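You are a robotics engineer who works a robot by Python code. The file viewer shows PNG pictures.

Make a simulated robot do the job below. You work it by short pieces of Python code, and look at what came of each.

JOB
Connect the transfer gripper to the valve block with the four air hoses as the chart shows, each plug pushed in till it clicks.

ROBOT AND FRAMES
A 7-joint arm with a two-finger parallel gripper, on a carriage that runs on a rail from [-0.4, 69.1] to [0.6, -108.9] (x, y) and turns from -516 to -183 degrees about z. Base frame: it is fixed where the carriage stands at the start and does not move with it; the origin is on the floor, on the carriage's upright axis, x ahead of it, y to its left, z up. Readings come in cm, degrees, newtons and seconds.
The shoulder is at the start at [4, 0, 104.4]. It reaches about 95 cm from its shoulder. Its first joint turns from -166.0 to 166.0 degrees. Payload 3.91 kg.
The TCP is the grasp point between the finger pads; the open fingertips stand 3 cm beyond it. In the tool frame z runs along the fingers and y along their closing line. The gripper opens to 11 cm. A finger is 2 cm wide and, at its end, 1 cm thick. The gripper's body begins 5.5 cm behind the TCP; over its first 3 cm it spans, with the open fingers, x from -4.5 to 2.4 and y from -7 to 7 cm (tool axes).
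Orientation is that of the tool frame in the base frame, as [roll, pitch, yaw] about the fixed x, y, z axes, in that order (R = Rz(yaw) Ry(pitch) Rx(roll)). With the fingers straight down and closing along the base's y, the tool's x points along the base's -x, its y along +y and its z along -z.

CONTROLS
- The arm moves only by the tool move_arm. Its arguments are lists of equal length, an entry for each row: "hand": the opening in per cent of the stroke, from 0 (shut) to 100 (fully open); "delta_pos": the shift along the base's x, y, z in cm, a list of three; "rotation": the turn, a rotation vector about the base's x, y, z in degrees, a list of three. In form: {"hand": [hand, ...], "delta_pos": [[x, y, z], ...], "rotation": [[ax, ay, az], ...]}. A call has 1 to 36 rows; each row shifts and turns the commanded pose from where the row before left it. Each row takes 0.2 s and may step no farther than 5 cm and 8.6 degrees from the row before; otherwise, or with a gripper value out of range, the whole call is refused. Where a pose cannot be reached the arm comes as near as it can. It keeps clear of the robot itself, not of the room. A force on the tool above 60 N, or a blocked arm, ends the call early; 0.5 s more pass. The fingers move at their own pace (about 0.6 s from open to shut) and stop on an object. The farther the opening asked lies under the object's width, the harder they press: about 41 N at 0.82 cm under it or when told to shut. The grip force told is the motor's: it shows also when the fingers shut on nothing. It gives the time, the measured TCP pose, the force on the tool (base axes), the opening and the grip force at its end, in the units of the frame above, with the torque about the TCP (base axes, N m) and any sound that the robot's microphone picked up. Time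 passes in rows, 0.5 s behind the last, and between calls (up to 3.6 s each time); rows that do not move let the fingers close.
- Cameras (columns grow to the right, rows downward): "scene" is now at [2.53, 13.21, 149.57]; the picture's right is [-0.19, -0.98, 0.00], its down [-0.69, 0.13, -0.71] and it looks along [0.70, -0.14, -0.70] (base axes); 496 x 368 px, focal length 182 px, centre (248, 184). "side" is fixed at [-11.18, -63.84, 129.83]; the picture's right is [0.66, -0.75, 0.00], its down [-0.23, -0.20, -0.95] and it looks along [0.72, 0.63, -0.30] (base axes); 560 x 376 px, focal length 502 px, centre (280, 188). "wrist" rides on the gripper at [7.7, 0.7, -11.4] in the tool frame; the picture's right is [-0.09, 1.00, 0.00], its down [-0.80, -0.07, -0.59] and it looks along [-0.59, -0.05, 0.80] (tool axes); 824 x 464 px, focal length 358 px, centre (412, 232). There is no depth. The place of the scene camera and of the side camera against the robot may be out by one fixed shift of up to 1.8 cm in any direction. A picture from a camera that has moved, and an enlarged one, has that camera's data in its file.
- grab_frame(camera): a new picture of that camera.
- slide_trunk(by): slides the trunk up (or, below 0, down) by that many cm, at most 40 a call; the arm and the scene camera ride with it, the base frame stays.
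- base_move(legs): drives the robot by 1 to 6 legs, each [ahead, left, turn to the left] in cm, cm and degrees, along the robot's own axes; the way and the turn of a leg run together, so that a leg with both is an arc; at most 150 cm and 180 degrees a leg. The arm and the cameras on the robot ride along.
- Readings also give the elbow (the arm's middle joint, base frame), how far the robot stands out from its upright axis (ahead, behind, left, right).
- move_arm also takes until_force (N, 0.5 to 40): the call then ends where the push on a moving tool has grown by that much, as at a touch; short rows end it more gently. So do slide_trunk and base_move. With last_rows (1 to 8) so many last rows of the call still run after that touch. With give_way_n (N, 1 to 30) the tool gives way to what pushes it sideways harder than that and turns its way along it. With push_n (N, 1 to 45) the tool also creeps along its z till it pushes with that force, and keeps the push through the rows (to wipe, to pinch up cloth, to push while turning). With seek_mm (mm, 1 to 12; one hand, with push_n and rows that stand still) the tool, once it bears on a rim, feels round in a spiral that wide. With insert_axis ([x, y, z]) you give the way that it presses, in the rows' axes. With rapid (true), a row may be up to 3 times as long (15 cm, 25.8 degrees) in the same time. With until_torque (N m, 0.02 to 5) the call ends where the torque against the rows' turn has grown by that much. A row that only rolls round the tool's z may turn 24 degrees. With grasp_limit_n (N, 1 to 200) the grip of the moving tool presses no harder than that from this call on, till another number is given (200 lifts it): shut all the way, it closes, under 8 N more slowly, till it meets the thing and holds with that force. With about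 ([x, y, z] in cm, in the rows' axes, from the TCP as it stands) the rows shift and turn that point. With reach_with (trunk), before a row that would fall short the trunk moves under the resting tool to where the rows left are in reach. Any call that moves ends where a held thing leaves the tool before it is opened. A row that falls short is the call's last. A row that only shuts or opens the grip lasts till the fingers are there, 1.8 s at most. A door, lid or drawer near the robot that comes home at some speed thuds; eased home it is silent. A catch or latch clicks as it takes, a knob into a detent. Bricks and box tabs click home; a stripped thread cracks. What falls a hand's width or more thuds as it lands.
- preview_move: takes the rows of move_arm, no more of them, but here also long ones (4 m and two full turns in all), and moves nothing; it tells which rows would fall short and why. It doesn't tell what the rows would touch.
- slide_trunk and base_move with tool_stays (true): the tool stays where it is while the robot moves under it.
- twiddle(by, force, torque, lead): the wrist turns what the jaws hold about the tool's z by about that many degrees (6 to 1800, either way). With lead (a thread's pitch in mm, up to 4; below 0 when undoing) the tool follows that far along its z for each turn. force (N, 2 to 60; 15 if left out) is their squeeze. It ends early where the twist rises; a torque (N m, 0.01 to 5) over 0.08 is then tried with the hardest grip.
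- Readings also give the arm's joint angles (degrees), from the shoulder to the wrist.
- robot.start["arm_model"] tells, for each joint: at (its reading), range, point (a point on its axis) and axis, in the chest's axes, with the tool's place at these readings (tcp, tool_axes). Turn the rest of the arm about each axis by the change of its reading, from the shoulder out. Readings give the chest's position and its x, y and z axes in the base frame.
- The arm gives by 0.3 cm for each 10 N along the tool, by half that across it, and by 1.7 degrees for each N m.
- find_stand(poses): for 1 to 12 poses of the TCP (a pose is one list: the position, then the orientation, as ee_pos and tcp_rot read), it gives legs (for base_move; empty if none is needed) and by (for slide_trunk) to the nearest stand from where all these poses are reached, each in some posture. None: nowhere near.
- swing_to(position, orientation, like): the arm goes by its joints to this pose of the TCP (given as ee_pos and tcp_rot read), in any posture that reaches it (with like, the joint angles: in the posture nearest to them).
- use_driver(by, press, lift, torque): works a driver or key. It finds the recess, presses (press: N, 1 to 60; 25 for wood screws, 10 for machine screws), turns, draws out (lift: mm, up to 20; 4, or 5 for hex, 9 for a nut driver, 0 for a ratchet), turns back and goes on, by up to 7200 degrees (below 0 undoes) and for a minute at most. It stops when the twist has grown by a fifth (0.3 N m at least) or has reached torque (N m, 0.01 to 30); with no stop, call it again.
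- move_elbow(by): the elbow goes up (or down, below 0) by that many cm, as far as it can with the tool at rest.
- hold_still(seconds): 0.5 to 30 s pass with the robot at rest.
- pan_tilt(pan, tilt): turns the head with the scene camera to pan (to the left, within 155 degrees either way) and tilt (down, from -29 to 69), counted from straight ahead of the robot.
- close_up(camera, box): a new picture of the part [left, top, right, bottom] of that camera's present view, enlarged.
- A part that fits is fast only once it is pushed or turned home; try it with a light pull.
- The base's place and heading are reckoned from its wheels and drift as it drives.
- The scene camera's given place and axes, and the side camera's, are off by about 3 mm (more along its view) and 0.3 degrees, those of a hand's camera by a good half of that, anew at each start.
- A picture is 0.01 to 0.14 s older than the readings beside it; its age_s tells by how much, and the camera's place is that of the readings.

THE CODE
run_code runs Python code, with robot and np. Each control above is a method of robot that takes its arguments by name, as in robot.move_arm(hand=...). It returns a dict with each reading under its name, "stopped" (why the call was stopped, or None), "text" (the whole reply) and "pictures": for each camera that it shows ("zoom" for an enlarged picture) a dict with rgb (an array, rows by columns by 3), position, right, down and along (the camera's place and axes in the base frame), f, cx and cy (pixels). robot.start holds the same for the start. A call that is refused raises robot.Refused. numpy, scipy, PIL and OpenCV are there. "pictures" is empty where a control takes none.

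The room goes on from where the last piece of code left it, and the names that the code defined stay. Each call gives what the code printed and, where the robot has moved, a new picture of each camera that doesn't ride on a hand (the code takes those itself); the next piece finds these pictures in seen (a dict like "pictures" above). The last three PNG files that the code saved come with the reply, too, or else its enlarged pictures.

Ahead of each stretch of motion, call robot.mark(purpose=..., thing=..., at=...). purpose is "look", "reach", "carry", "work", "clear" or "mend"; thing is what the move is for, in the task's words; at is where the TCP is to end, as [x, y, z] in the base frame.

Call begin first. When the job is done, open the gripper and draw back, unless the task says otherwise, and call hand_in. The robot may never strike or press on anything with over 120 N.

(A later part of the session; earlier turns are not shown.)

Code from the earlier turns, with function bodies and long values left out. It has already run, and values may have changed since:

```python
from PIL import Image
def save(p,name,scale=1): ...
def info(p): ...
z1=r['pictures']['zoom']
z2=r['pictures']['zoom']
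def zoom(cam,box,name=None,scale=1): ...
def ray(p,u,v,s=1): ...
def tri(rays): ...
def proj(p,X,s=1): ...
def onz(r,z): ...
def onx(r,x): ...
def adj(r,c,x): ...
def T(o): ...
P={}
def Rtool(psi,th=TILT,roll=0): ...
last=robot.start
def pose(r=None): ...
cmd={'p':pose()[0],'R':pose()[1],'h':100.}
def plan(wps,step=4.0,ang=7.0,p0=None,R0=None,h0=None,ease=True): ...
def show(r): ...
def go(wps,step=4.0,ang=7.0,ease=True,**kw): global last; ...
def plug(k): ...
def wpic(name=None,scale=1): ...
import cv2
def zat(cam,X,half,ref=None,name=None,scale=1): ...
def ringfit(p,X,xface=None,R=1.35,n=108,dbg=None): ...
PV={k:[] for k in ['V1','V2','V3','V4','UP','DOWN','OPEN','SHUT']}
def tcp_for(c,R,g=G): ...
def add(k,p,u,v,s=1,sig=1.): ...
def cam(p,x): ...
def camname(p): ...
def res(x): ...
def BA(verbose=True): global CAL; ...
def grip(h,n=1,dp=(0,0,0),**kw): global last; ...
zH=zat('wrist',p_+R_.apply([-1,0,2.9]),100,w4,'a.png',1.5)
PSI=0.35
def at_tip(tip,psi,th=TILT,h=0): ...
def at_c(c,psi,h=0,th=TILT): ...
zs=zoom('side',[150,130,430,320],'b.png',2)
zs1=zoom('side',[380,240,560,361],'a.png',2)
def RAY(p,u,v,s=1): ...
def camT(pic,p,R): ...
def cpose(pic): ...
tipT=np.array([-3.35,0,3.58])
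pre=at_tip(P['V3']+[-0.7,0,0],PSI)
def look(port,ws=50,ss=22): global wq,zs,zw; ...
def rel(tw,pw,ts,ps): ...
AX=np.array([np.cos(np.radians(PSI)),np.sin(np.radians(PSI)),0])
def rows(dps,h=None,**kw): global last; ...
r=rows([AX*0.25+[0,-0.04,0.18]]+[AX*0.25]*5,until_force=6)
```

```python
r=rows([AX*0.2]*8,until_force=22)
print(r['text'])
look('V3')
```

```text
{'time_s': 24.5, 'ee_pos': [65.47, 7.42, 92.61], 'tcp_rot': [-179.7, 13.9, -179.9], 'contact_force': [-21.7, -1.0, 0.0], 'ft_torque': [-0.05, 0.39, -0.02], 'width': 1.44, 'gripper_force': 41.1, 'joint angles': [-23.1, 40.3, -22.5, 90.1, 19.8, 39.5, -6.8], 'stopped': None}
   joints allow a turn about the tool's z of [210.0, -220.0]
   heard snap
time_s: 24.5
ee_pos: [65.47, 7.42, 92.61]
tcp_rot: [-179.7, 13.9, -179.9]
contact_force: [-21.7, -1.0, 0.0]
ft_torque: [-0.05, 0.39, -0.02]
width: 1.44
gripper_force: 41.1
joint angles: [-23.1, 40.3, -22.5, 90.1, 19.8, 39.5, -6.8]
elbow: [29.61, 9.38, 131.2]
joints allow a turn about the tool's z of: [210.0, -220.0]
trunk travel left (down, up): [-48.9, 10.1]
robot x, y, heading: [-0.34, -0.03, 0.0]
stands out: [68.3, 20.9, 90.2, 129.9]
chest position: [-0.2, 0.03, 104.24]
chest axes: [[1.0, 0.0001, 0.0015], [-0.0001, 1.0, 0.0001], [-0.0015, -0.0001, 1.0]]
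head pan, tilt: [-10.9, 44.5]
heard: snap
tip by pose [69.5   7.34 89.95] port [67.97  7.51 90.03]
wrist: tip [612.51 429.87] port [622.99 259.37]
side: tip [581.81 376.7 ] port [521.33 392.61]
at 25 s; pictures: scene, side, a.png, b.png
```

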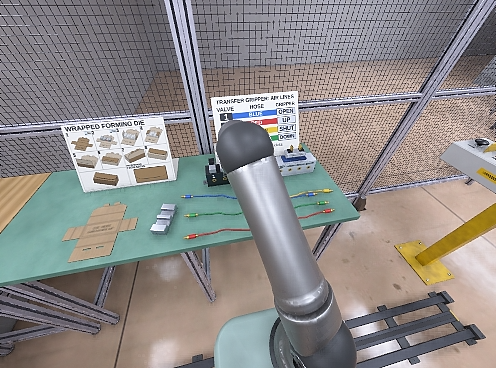

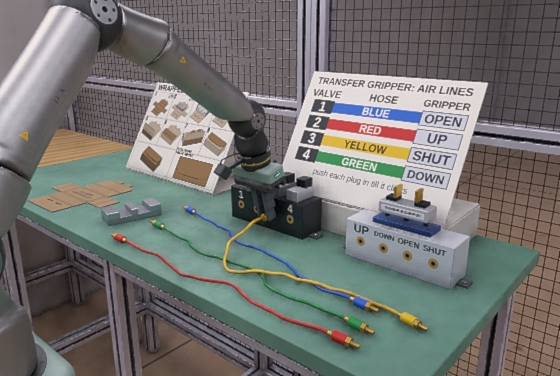

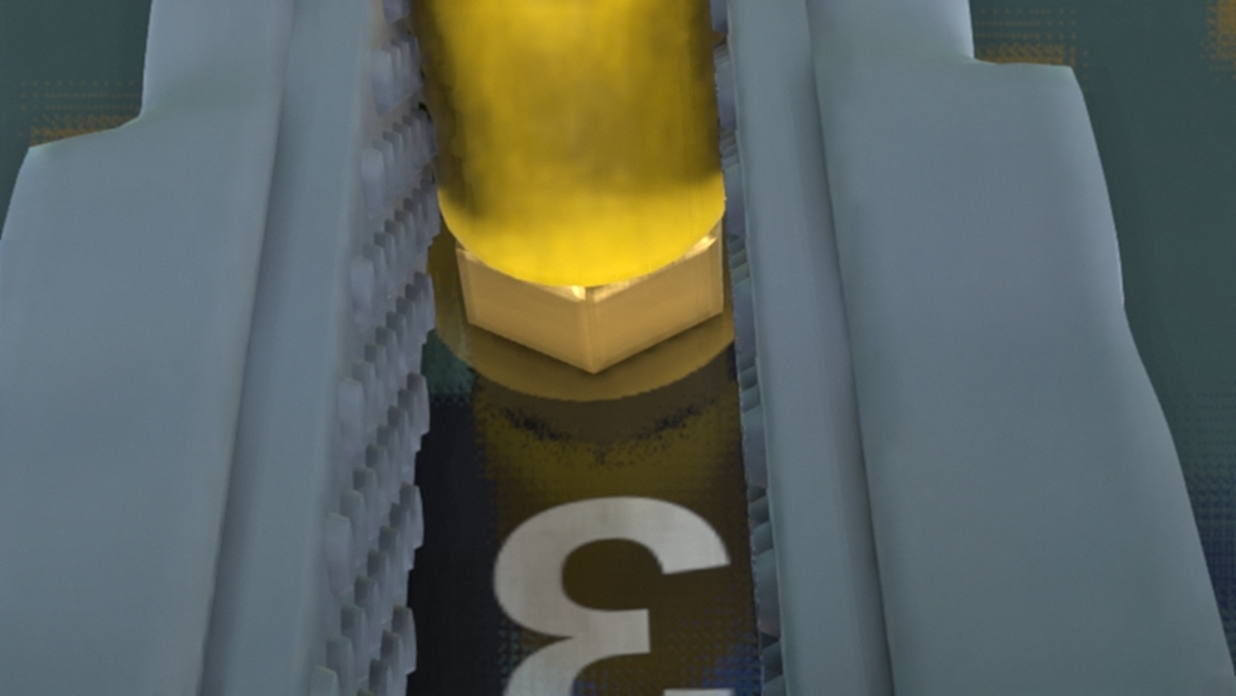

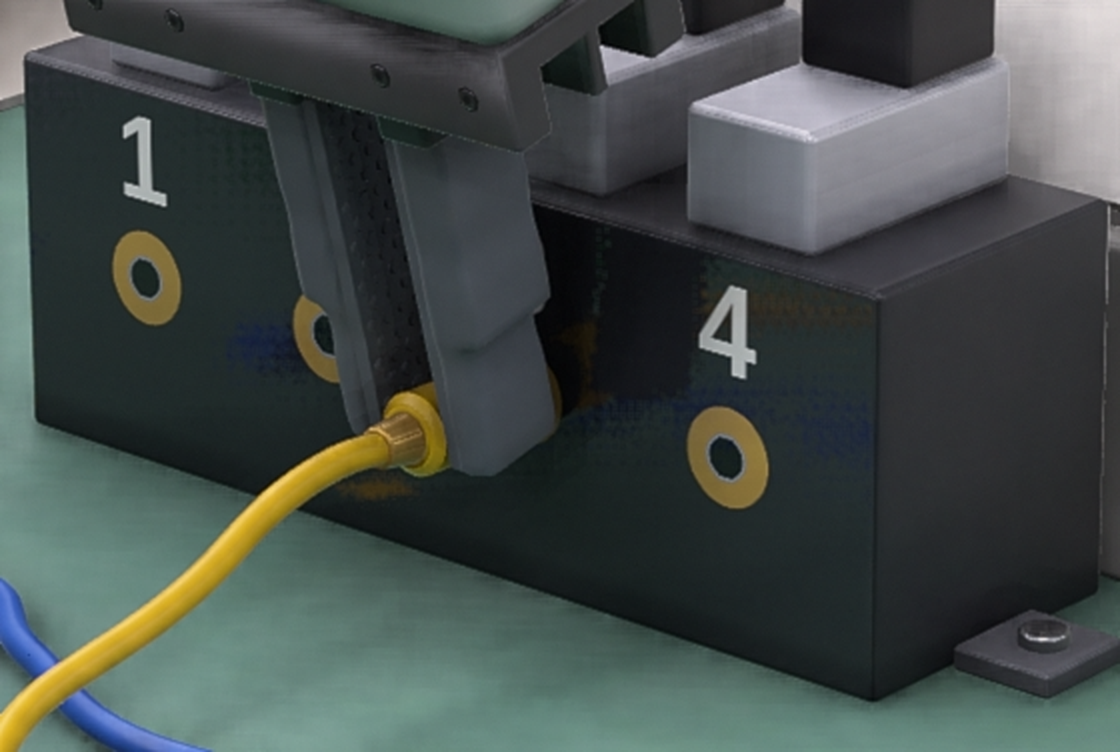

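```python
robot.mark(purpose='work',thing='yellow hose, left plug: light pull check',at=(cmd['p']-AX*1.2).tolist())
r=rows([-AX*0.3]*4)
look('V3')
zs2=zoom('side',[180,170,470,365],'c.png',2)
```

```text
{'time_s': 25.5, 'ee_pos': [65.15, 7.58, 92.66], 'tcp_rot': [-179.7, 15.3, -179.9], 'contact_force': [10.4, -1.4, -5.4], 'ft_torque': [-0.02, -0.09, -0.04], 'width': 1.44, 'gripper_force': 40.8, 'joint angles': [-23.4, 39.2, -22.4, 92.0, 19.9, 37.0, -7.0], 'stopped': None}
   joints allow a turn about the tool's z of [210.0, -220.0]
tip by pose [69.44  7.45 89.96] port [67.97  7.51 90.03]
wrist: tip [621.5  425.68] port [612.35 268.14]
side: tip [587.21 375.72] port [533.33 392.61]
at 26 s; pictures: scene, side, a.png, b.png, c.png
```

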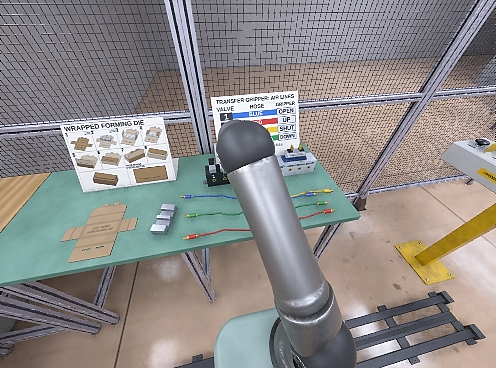

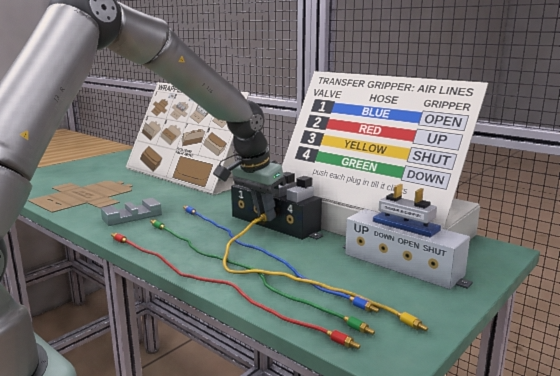

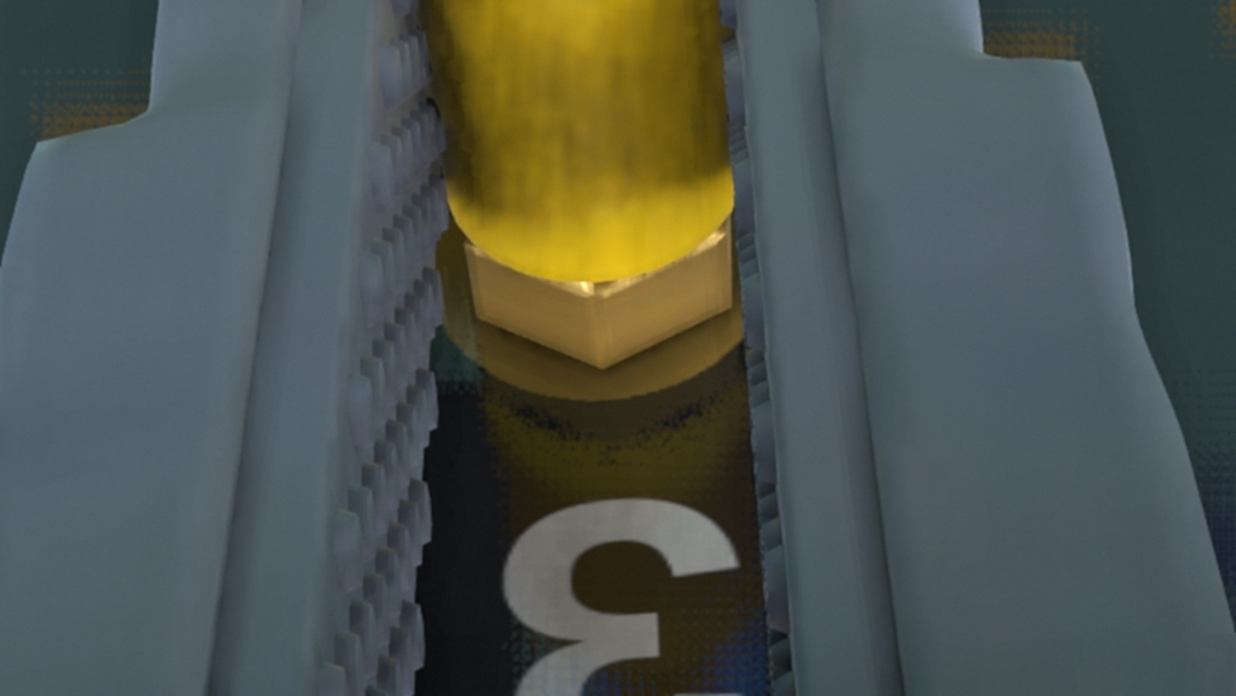

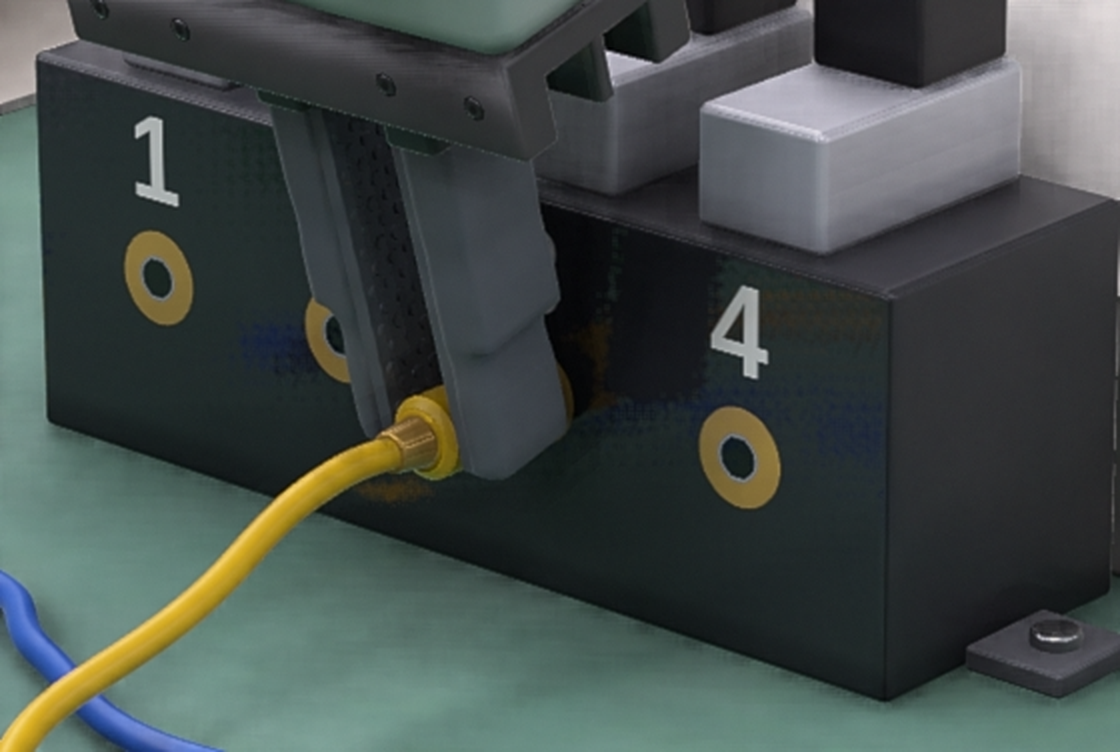

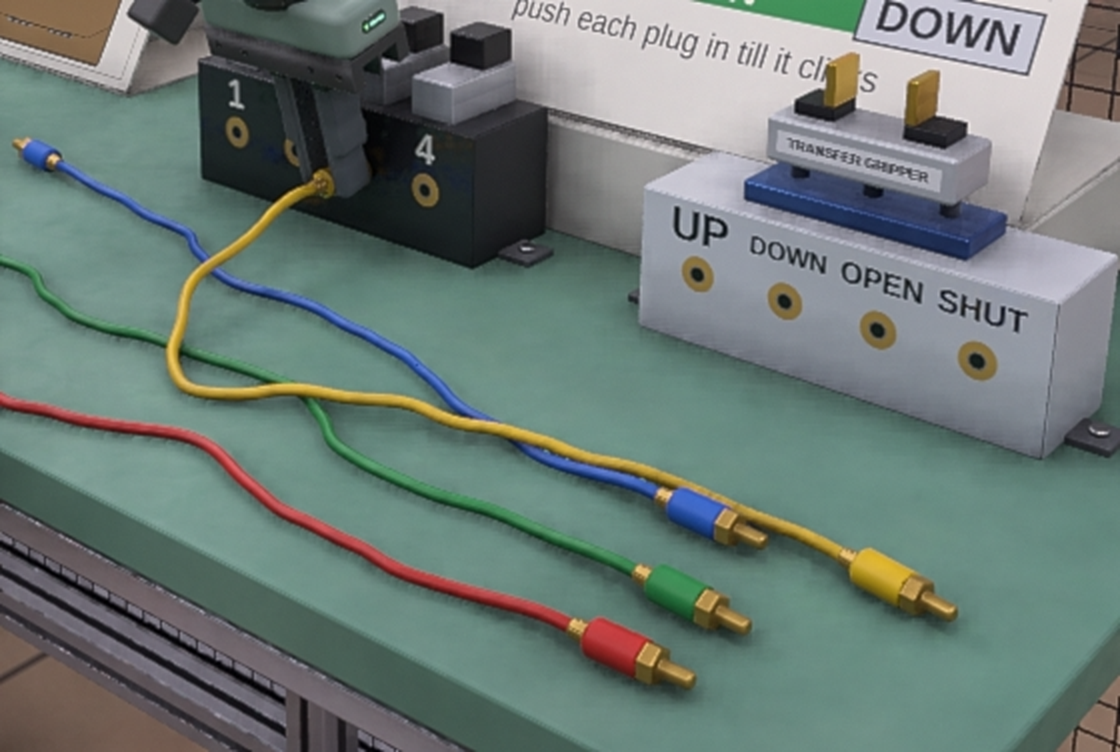

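```python
zc=zoom('scene',[285,170,345,215],'a.png',2)
zsr=zoom('side',[330,280,440,354],'b.png',2)
```

```text
at 26 s; pictures: a.png, b.png
```

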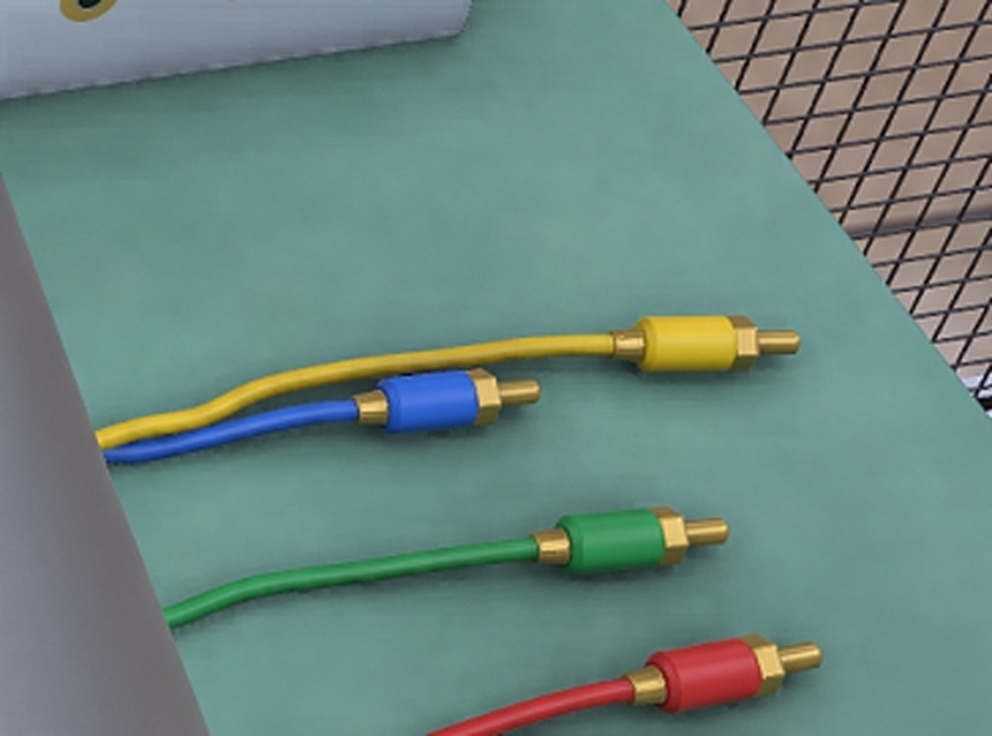

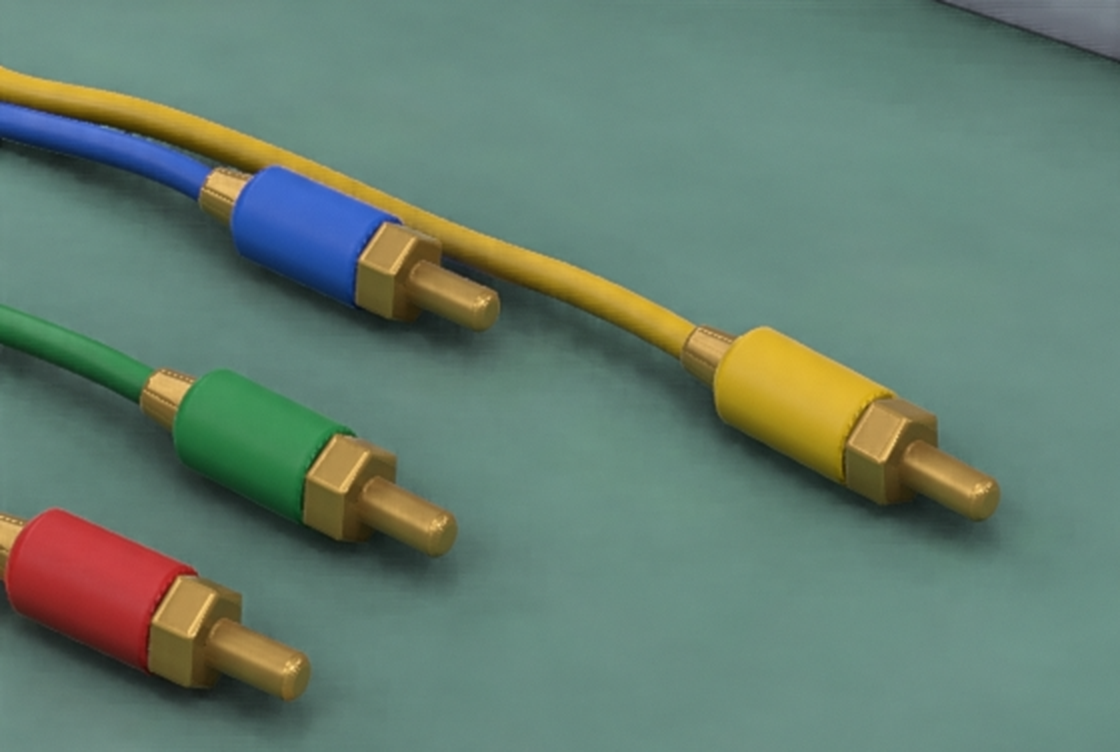

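```python
t,e1=tri([RAY(zc,799,341,2),RAY(zsr,988,500,2)]); e,e2=tri([RAY(zc,613,344,2),RAY(zsr,696,345,2)]); print(t,e1,e,e2)
ZP=86.85
def plugpose(t,e):
    d=np.array(t)-e; d[2]=0; d/=np.linalg.norm(d); c=(np.array(t)+e)/2-d*0.55; c[2]=ZP
    return c,np.degrees(np.arctan2(d[1],d[0]))
c,psi=plugpose(t,e); print(c,psi)
G=np.array([0,0,2.6])
def release():
    robot.mark(purpose='clear',thing='seated plug',at=(cmd['p']+[-0.8,0,4.5]).tolist())
    return rows([AX*0.3,[0,0,0]],h=[0,32])
r=release()
p0=cmd['p'].copy()
hov=at_c(c+[0,0.5,5],psi,34)
wp=[(p0+[-1.2,-0.1,4],Rtool(PSI),33),([57.5,-10,100],Rtool(-45),34),at_c(c+[0.5,4,8.5],psi+8,34),hov]
print(robot.preview_move(**plan(wp))['text'])
robot.mark(purpose='reach',thing='yellow hose, right plug',at=at_c(c,psi)[0].tolist())
r=go(wp)
wq=wpic('a.png',1.5); zp=zat('wrist',c,100,wq,'b.png',1.5)
print(proj(cam(zp,CAL),t,1.5),proj(cam(zp,CAL),e,1.5))
```

```text
[ 53.04 -36.84  86.9 ] [0.01 0.01] [ 54.   -31.55  86.89] [0.02 0.02]
[ 53.62 -33.65  86.85] -100.26704076995075
{'time_s': 26.2, 'ee_pos': [65.24, 7.6, 92.73], 'tcp_rot': [-179.8, 15.2, -179.8], 'contact_force': [0.4, -0.5, -0.5], 'ft_torque': [-0.01, 0.02, -0.04], 'width': 3.5, 'gripper_force': 0.0, 'joint angles': [-23.3, 39.2, -22.3, 91.8, 19.8, 37.5, -7.1], 'stopped': None}
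   joints allow a turn about the tool's z of [210.0, -220.0]
every row is in reach
rows 16 err [-0.16  0.19 -0.13] [0.13 0.17 0.02]
{'time_s': 29.9, 'ee_pos': [53.58, -32.3, 94.23], 'tcp_rot': [-179.8, 14.9, 79.8], 'contact_force': [0.2, 0.1, 0.4], 'ft_torque': [-0.02, 0.0, 0.0], 'width': 3.66, 'gripper_force': 0.1, 'joint angles': [-5.3, 49.2, -52.8, 88.7, 29.5, 53.5, 49.5], 'stopped': None}
   joints allow a turn about the tool's z of [140.0, -270.0]
[638.17 625.52] [590.86 123.53]
at 30 s; pictures: scene, side, a.png, b.png
```

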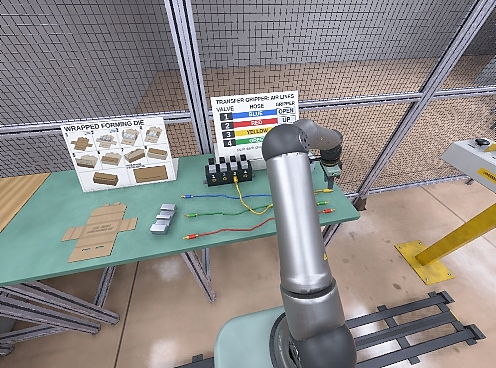

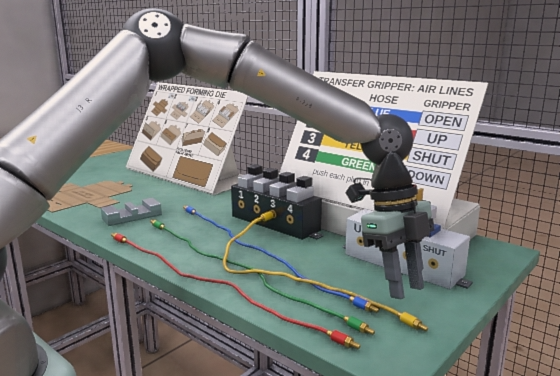

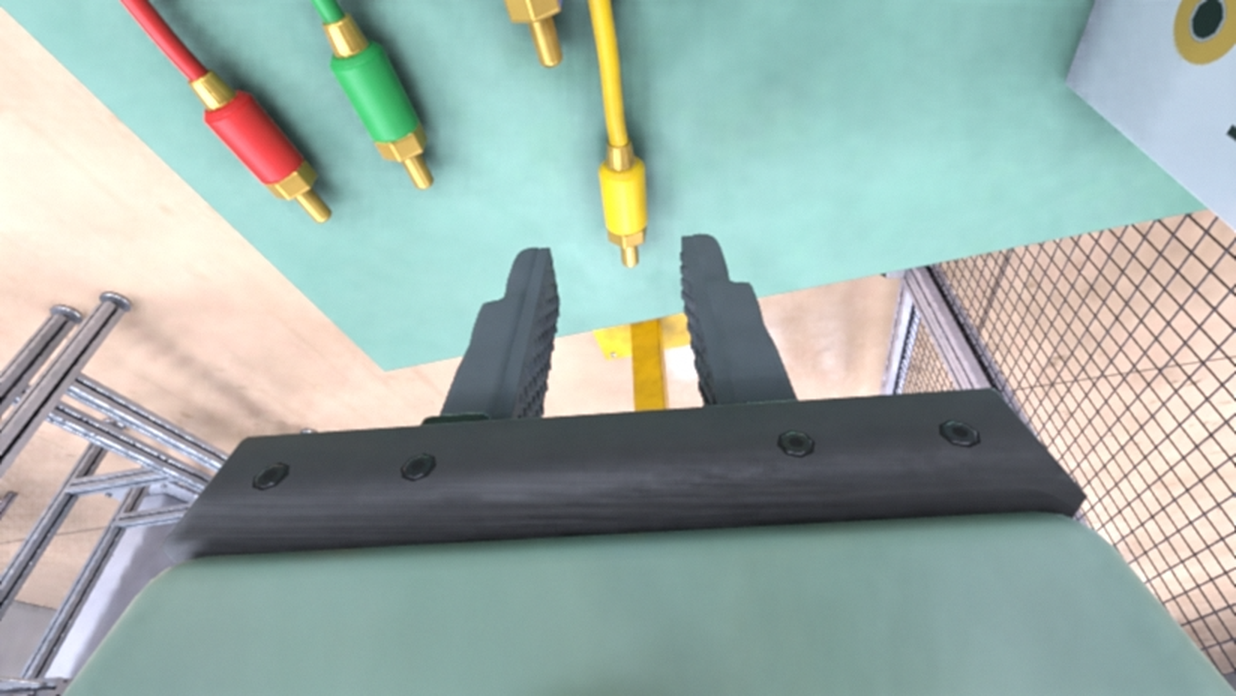

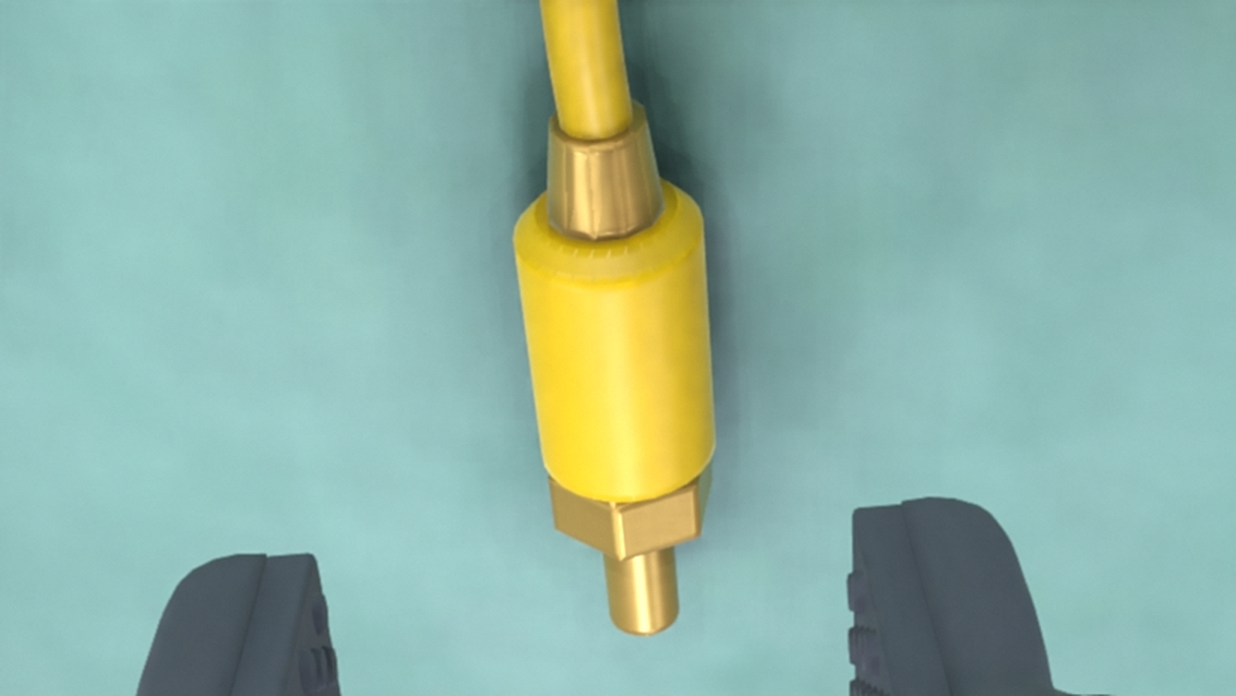

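```python
t=onz(RAY(zp,644,617,1.5),ZP); e=onz(RAY(zp,595,117,1.5),ZP); c,psi=plugpose(t,e); print(t,e,c,psi)
def descend(c,psi,h=34,via=()):
    r=go(list(via)+[at_c(c+[0,0,-0.02],psi,h)],step=1.2,until_force=5)
    return r
def shut():
    global wq,zH,zsH
    r=grip(0,1)
    wq=wpic(); p_,R_=cpose(wq); print('cpose',p_,'cmd',cmd['p'])
    zH=zoom('wrist',[312,137,512,250],'a.png',1.5)
r=descend(c,psi)
if not r['stopped']: shut()
```

```text
[ 53.12 -36.79  86.85] [ 54.04 -31.53  86.85] [ 53.68 -33.62  86.85] -99.97647320258856
rows 6 err [-0.05  0.14 -0.19] [ 0.03  0.19 -0.28]
{'time_s': 32.3, 'ee_pos': [53.74, -32.81, 89.15], 'tcp_rot': [-179.8, 15.0, 79.8], 'contact_force': [0.1, -1.5, -0.1], 'ft_torque': [0.01, 0.03, -0.01], 'width': 3.66, 'gripper_force': 0.0, 'joint angles': [-3.0, 53.0, -49.5, 89.5, 31.9, 48.5, 48.5], 'stopped': None}
   joints allow a turn about the tool's z of [140.0, -280.0]
{'time_s': 32.9, 'ee_pos': [53.74, -32.8, 89.16], 'tcp_rot': [-179.8, 15.0, 79.8], 'contact_force': [0.3, -1.0, 0.0], 'ft_torque': [0.0, -0.01, 0.04], 'width': 1.43, 'gripper_force': 41.0, 'joint angles': [-3.0, 53.0, -49.5, 89.6, 31.9, 48.4, 48.5], 'stopped': None}
   mean force [0.02, 0.02, -0.34]
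   joints allow a turn about the tool's z of [140.0, -280.0]
cpose [ 53.72 -32.87  89.12] cmd [ 53.79 -32.95  89.34]
at 33 s; pictures: scene, side, a.png
```

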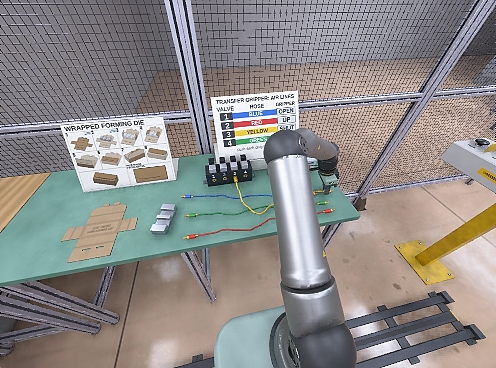

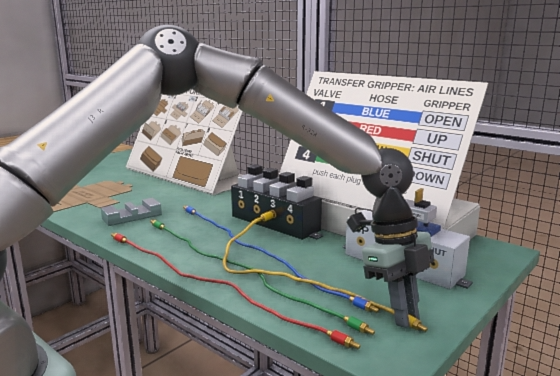

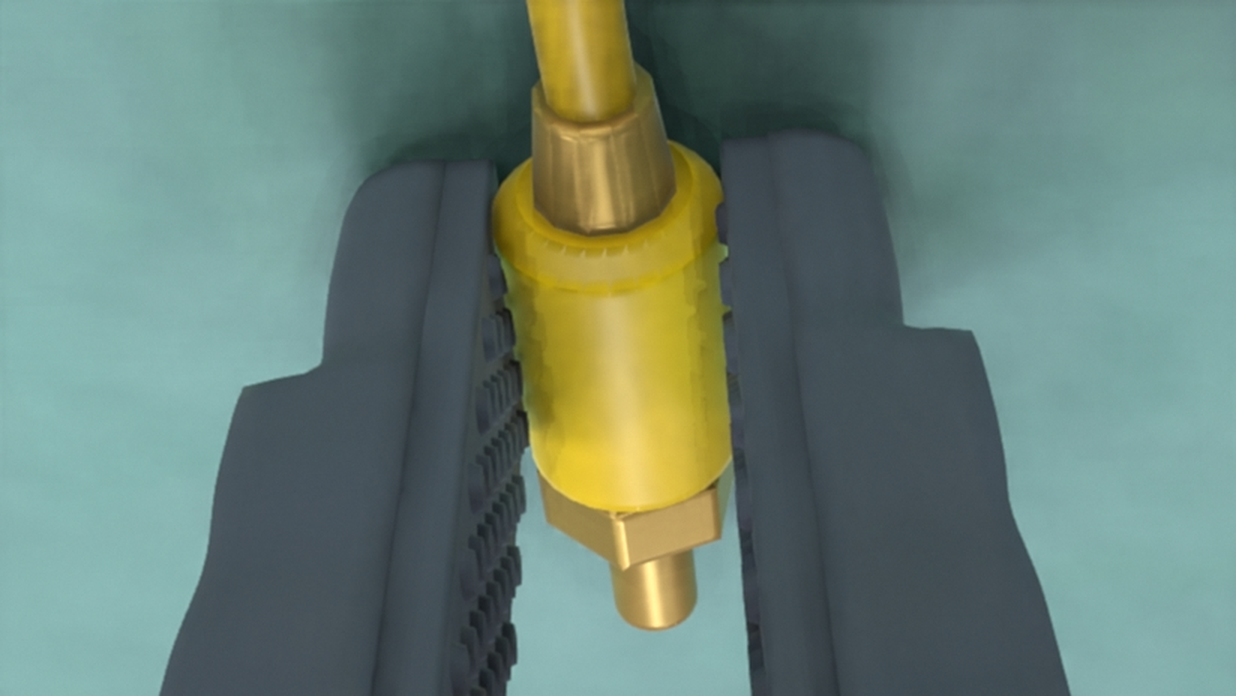

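```python
def intip(u,v,z=86.8):
    p_,R_=cpose(zH); t=onz(RAY(zH,u,v,1.5),z); return R_.inv().apply(t-p_)
tipT=intip(656,604); print(tipT)
pre=at_tip(P['SHUT']+[-0.8,0,0.12],PSI)
robot.mark(purpose='carry',thing='yellow hose, right plug to SHUT',at=pre[0].tolist())
wp=[at_c([54.2,-33,89.5],-90),at_c([57.5,-31,90.8],-42),at_c([62,-30.45,90.3],-3),pre]
print(robot.preview_move(**plan(wp))['text'])
r=go(wp,step=2,ang=6.5)
look('SHUT')
zc1=zoom('scene',[170,140,350,274],'c.png',2)
```

```text
[-3.34  0.04  3.28]
every row is in reach
rows 16 err [-0.15  0.01  0.11] [ 0.   -0.2  -0.05]
{'time_s': 36.6, 'ee_pos': [63.16, -30.48, 92.55], 'tcp_rot': [-180.0, 15.2, -179.7], 'contact_force': [1.0, 0.8, 0.4], 'ft_torque': [0.03, 0.0, -0.02], 'width': 1.43, 'gripper_force': 40.6, 'joint angles': [22.1, 45.3, -12.0, 78.2, 22.7, 45.7, -44.2], 'stopped': None}
   joints allow a turn about the tool's z of [240.0, -170.0]
tip by pose [ 67.17 -30.3   90.18] port [ 68.19 -30.42  90.02]
wrist: tip [619.58 308.8 ] port [609.35 390.12]
side: tip [559.22 409.57] port [596.31 399.28]
at 37 s; pictures: scene, side, a.png, b.png, c.png
```

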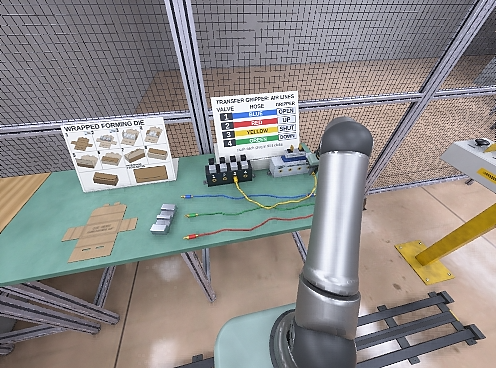

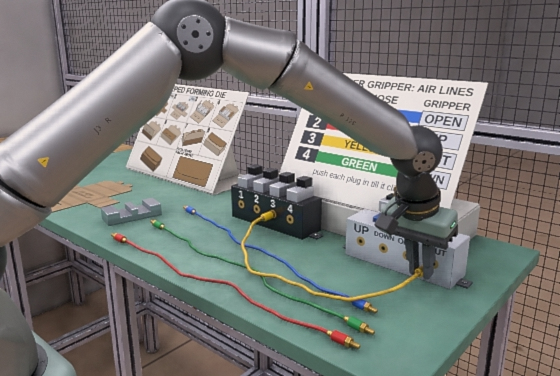

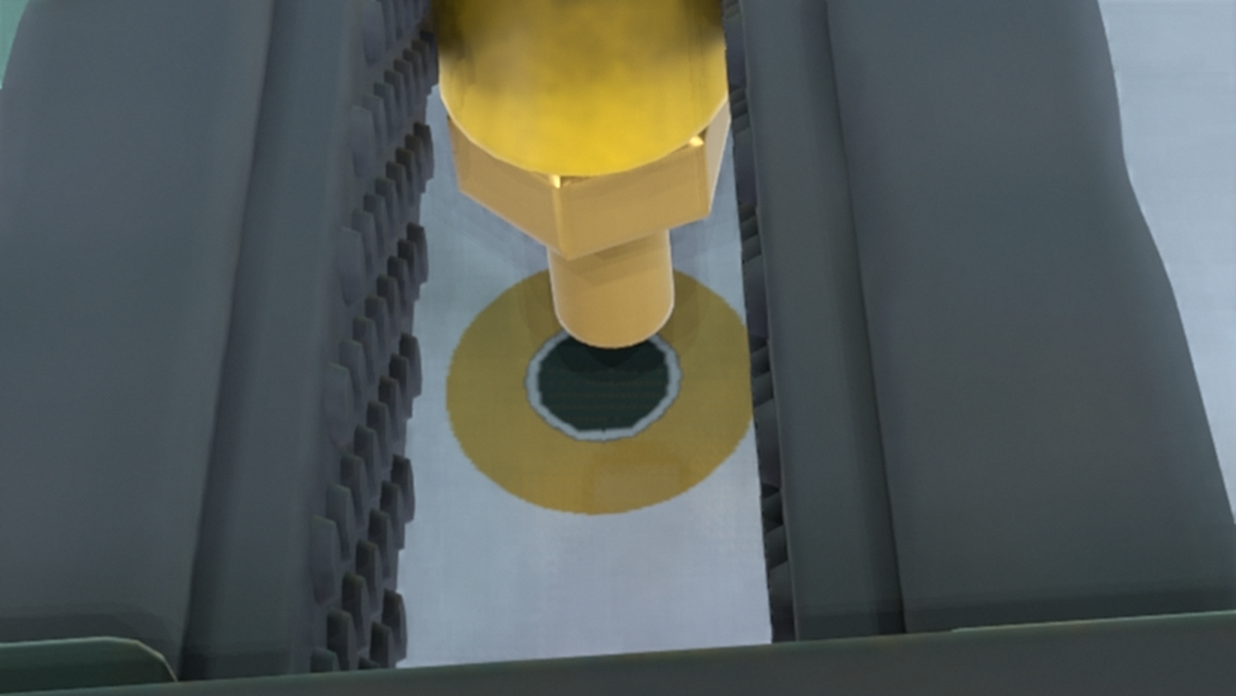

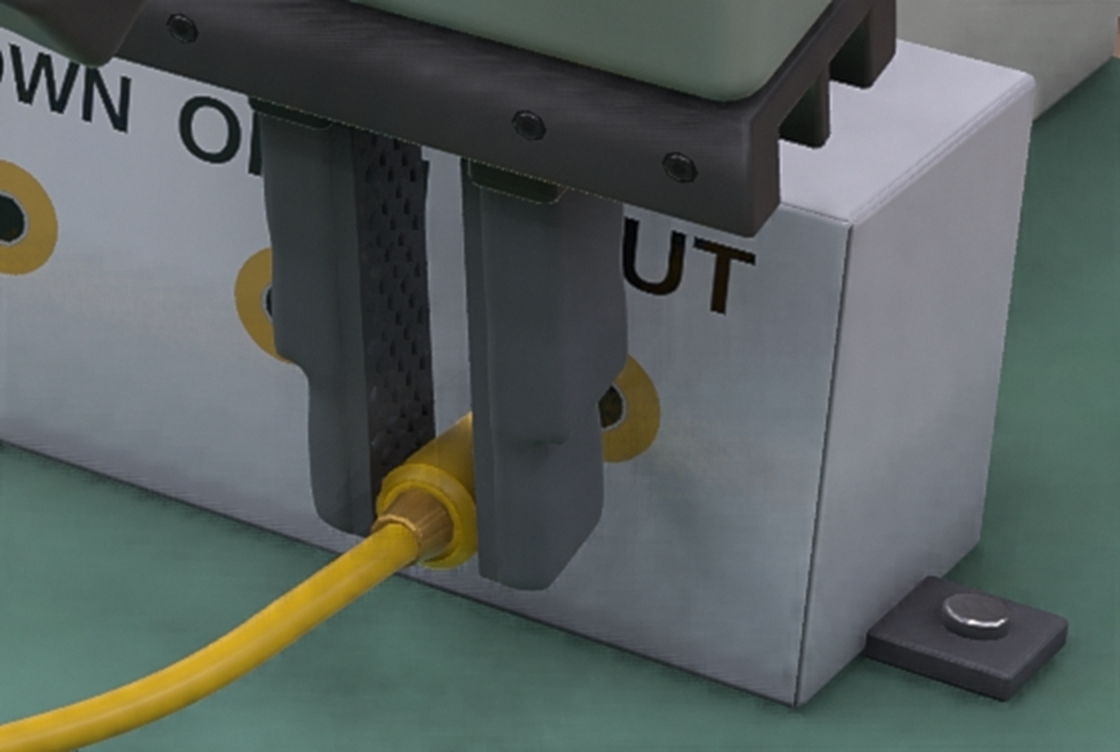

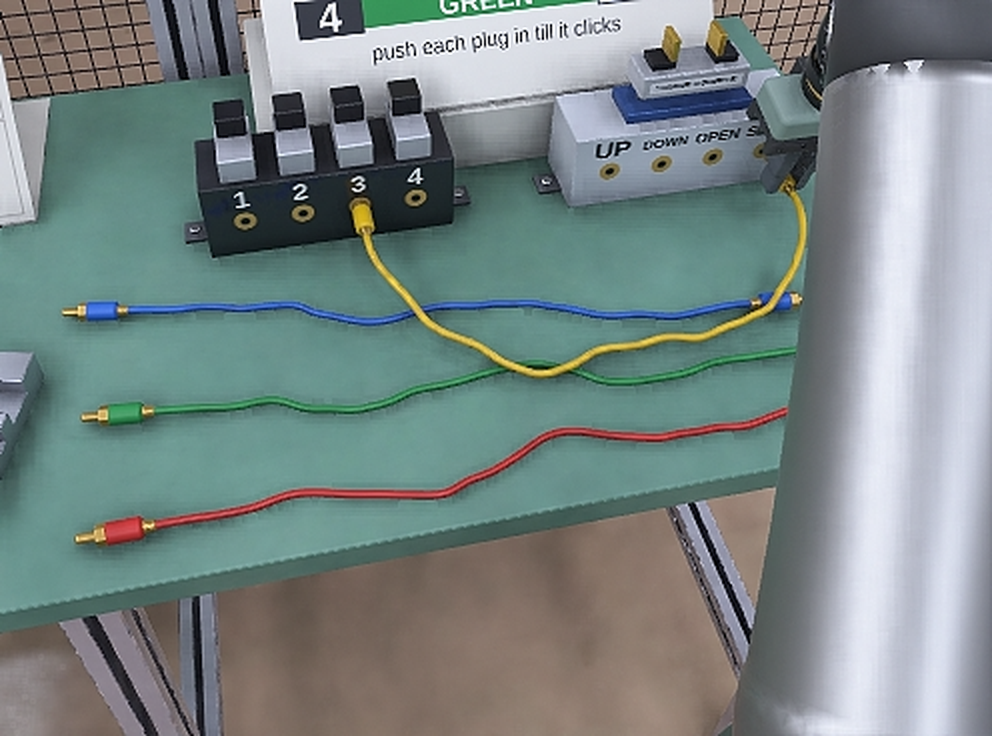

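```python
def rel2(tw,pw,bH,bs,ps):
    p_,R_=cpose(zw)
    po,e2=tri([RAY(zw,*pw,1.5),RAY(zs,*ps,2)])
    pH,RH=cpose(zH); o,d=RAY(zH,*bH,1.5); o=p_+R_.apply(RH.inv().apply(o-pH)); d=R_.apply(RH.inv().apply(d))
    b,e1=tri([(o,d),RAY(zs,*bs,2)])
    o,d=RAY(zw,*tw,1.5); s=np.linspace(15,22,1401); Q=o+np.outer(s,d)
    tl=onz((o,d),b[2]); 
    print('port',po,e2,'barb',b,e1,'tip(level)',tl,'len',np.linalg.norm(tl-b),'port-tip',po-tl,'tipT',R_.inv().apply(tl-p_))
    t=p_+R_.apply(tipT); t=o+d*((t-o)@d); print('tip by grasp depth',t,'port-tip',po-t)
    return po-tl
d=rel2((614,313),(604,381),(592,92),(399,537),(599,408))
zq=zat('side',P['SHUT'],20,None,'a.png',2)
```

```text
port [ 68.26 -30.45  89.87] [0.02 0.02] barb [ 61.85 -30.38  90.2 ] [0.03 0.03] tip(level) [ 67.19 -30.34  90.2 ] len 5.343760504768976 port-tip [ 1.07 -0.12 -0.33] tipT [-3.36  0.    3.27]
tip by grasp depth [ 67.19 -30.34  90.2 ] port-tip [ 1.08 -0.12 -0.34]
at 37 s; pictures: a.png
```

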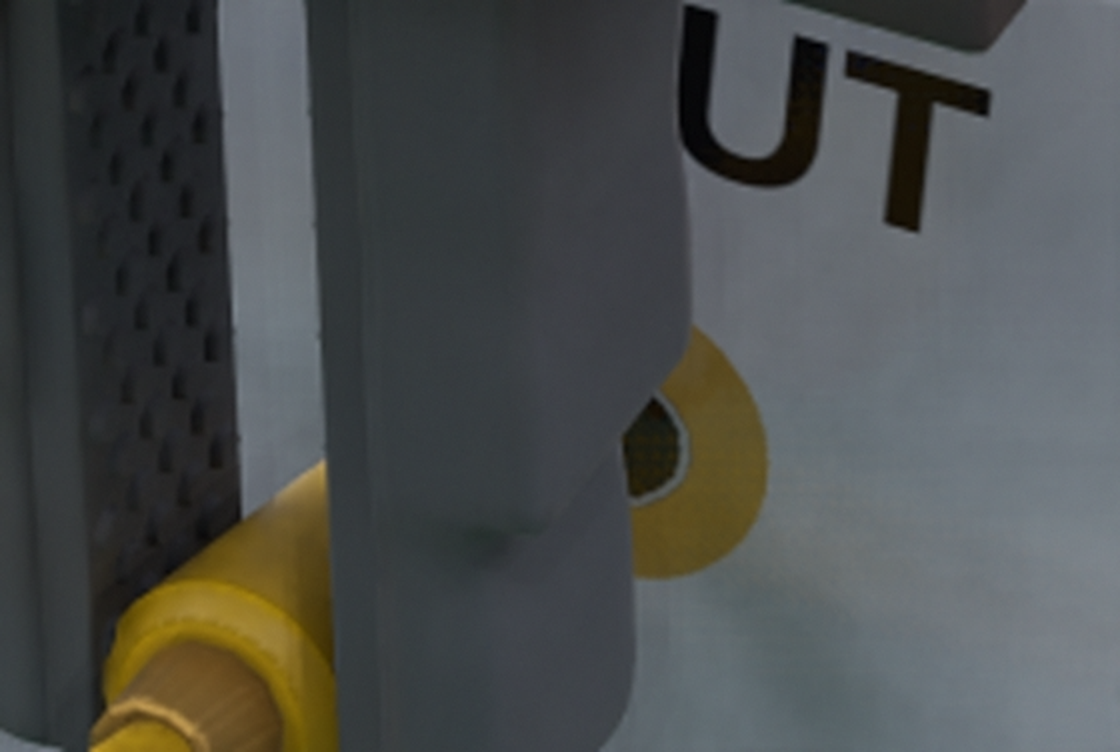

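```python
def holefit(p,X,dbg=None,R=1.3,n=130):
    """fit the port's brass ring in the rectified face plane (soft edge score)"""
    from scipy.ndimage import map_coordinates
    from scipy.optimize import minimize
    X=np.array(X,float); g=np.linspace(-R*1.3,R*1.3,2*n)
    Y,Z=np.meshgrid(g,g); Q=np.stack([np.zeros_like(Y),Y,Z],-1)+X
    d=Q-p['position']; zz=d@p['along']
    mu=(d@p['right'])/zz*p['f']+p['cx']-.5; mv=(d@p['down'])/zz*p['f']+p['cy']-.5
    im=cv2.remap(np.ascontiguousarray(p['rgb']),mu.astype('f4'),mv.astype('f4'),cv2.INTER_LINEAR)
    f=im.astype(float); s=cv2.GaussianBlur((f[...,0]+f[...,1])/2-f[...,2],(0,0),2.5)
    px=g[1]-g[0]; a=np.linspace(0,2*np.pi,120,endpoint=False)
    def score(c):
        def sm(r_): return map_coordinates(s,[(c[1]+r_*np.sin(a)-g[0])/px,(c[0]+r_*np.cos(a)-g[0])/px],order=1,mode='nearest')
        return np.mean(sm(.49)-sm(.42))
    best=max((score((cy,cz)),cy,cz) for cy in np.arange(-.5,.51,.04) for cz in np.arange(-.5,.51,.04))
    m=minimize(lambda x:-score(x),best[1:],method='Nelder-Mead',options=dict(initial_simplex=np.array(best[1:])+np.vstack([np.zeros(2),np.eye(2)*.03])))
    if dbg is not None:
        cv2.circle(im,(int((m.x[0]-g[0])/px),int((m.x[1]-g[0])/px)),int(.455/px),(255,0,0),1); dbg.append(im[::-1,::-1])
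    return X+[0,m.x[0],m.x[1]]
dbg=[]
for p in (z2,zs1,zq): print(holefit(cam(p,CAL),P['SHUT'],dbg))
C=holefit(cam(zw,CAL),P['SHUT'],dbg); print(C,proj(cam(zw,CAL),C,1.5))
Image.fromarray(np.hstack(dbg)).save('a.png')
SIDE={}
for k in PV:
    p=z1 if k[0]=='V' else z2
    C2=holefit(cam(p,CAL),P[k]); SIDE[k]=ray(cam(p,CAL),*proj(cam(p,CAL),C2)); print(k,C2)
print(tri([SIDE['SHUT'],ray(cam(zw,CAL),*proj(cam(zw,CAL),C))]))
```

```text
[ 68.19 -30.44  89.97]
[ 68.19 -30.44  89.98]
[ 68.19 -30.47  89.98]
[ 68.19 -30.46  89.94] [602.94 380.44]
V1 [67.92 17.49 89.98]
V2 [67.95 12.5  89.98]
V3 [67.97  7.5  89.98]
V4 [68.02  2.53 89.97]
UP [ 68.13 -15.46  89.97]
DOWN [ 68.16 -20.45  89.96]
OPEN [ 68.12 -25.47  89.99]
SHUT [ 68.19 -30.44  89.97]
(array([ 68.12, -30.46,  90.  ]), array([0.01, 0.01]))
at 37 s; pictures: a.png
```

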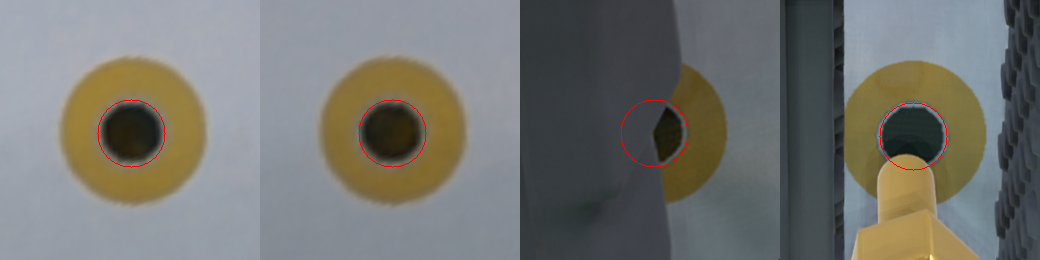

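```python
for k in PV: P[k]=onx(SIDE[k],P[k][0]-(0.03 if k[0]!='V' else 0))+[0,0,0.01]
def insert(port,d,thing):
    gap=d[0]; x0=cpose(zw)[0][0]
    robot.mark(purpose='work',thing=thing,at=(cmd['p']+AX*(gap+1.45)+[0,d[1],d[2]]).tolist())
    n=int(np.ceil((gap+0.75-0.2)/0.28))
    r=rows([AX*0.2+[0,d[1],d[2]]]+[AX*(gap+0.75-0.2)/n]*n,until_force=8)
    depth=cpose(wpic())[0][0]-x0-gap; print('depth',depth)
    if r['stopped'] or depth<0.22: look(port); return False
    r=rows([AX*0.2]*7,until_force=22)
    print('depth',cpose(wpic())[0][0]-x0-gap)
    if 'snap' not in r['text'] or r['stopped']: look(port); return False
    robot.mark(purpose='work',thing=thing+': light pull check',at=(cmd['p']-AX*0.95).tolist())
    r=rows([-AX*0.32]*3)
    print('depth',cpose(wpic())[0][0]-x0-gap)
    look(port); return True
print(insert('SHUT',np.array([0.96,-0.12,-0.23]),'yellow hose, right plug into SHUT'))
zs2=zoom('side',[180,170,470,365],'c.png',2)
```

```text
{'time_s': 38.4, 'ee_pos': [64.21, -30.46, 92.29], 'tcp_rot': [-180.0, 14.9, -179.9], 'contact_force': [-3.0, -1.2, 1.7], 'ft_torque': [-0.01, -0.01, -0.04], 'width': 1.43, 'gripper_force': 40.9, 'joint angles': [21.8, 47.1, -12.2, 75.2, 22.3, 47.2, -42.9], 'stopped': "stopped in row 7: the force on the tool changed by as much as was asked; the commanded pose now lies on the row's line, as far along as the tool got"}
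   joints allow a turn about the tool's z of [240.0, -170.0]
   stopped in row 7 the force on the tool changed by as much as was asked; the commanded pose now lies on the row's line, as far along as the tool got
depth 0.08138002091971774
tip by pose [ 68.2  -30.56  89.93] port [ 68.16 -30.45  89.99]
wrist: tip [601.88 348.44] port [621.81 351.21]
side: tip [581.12 406.94] port [573.   401.77]
False
at 38 s; pictures: scene, side, a.png, b.png, c.png
```

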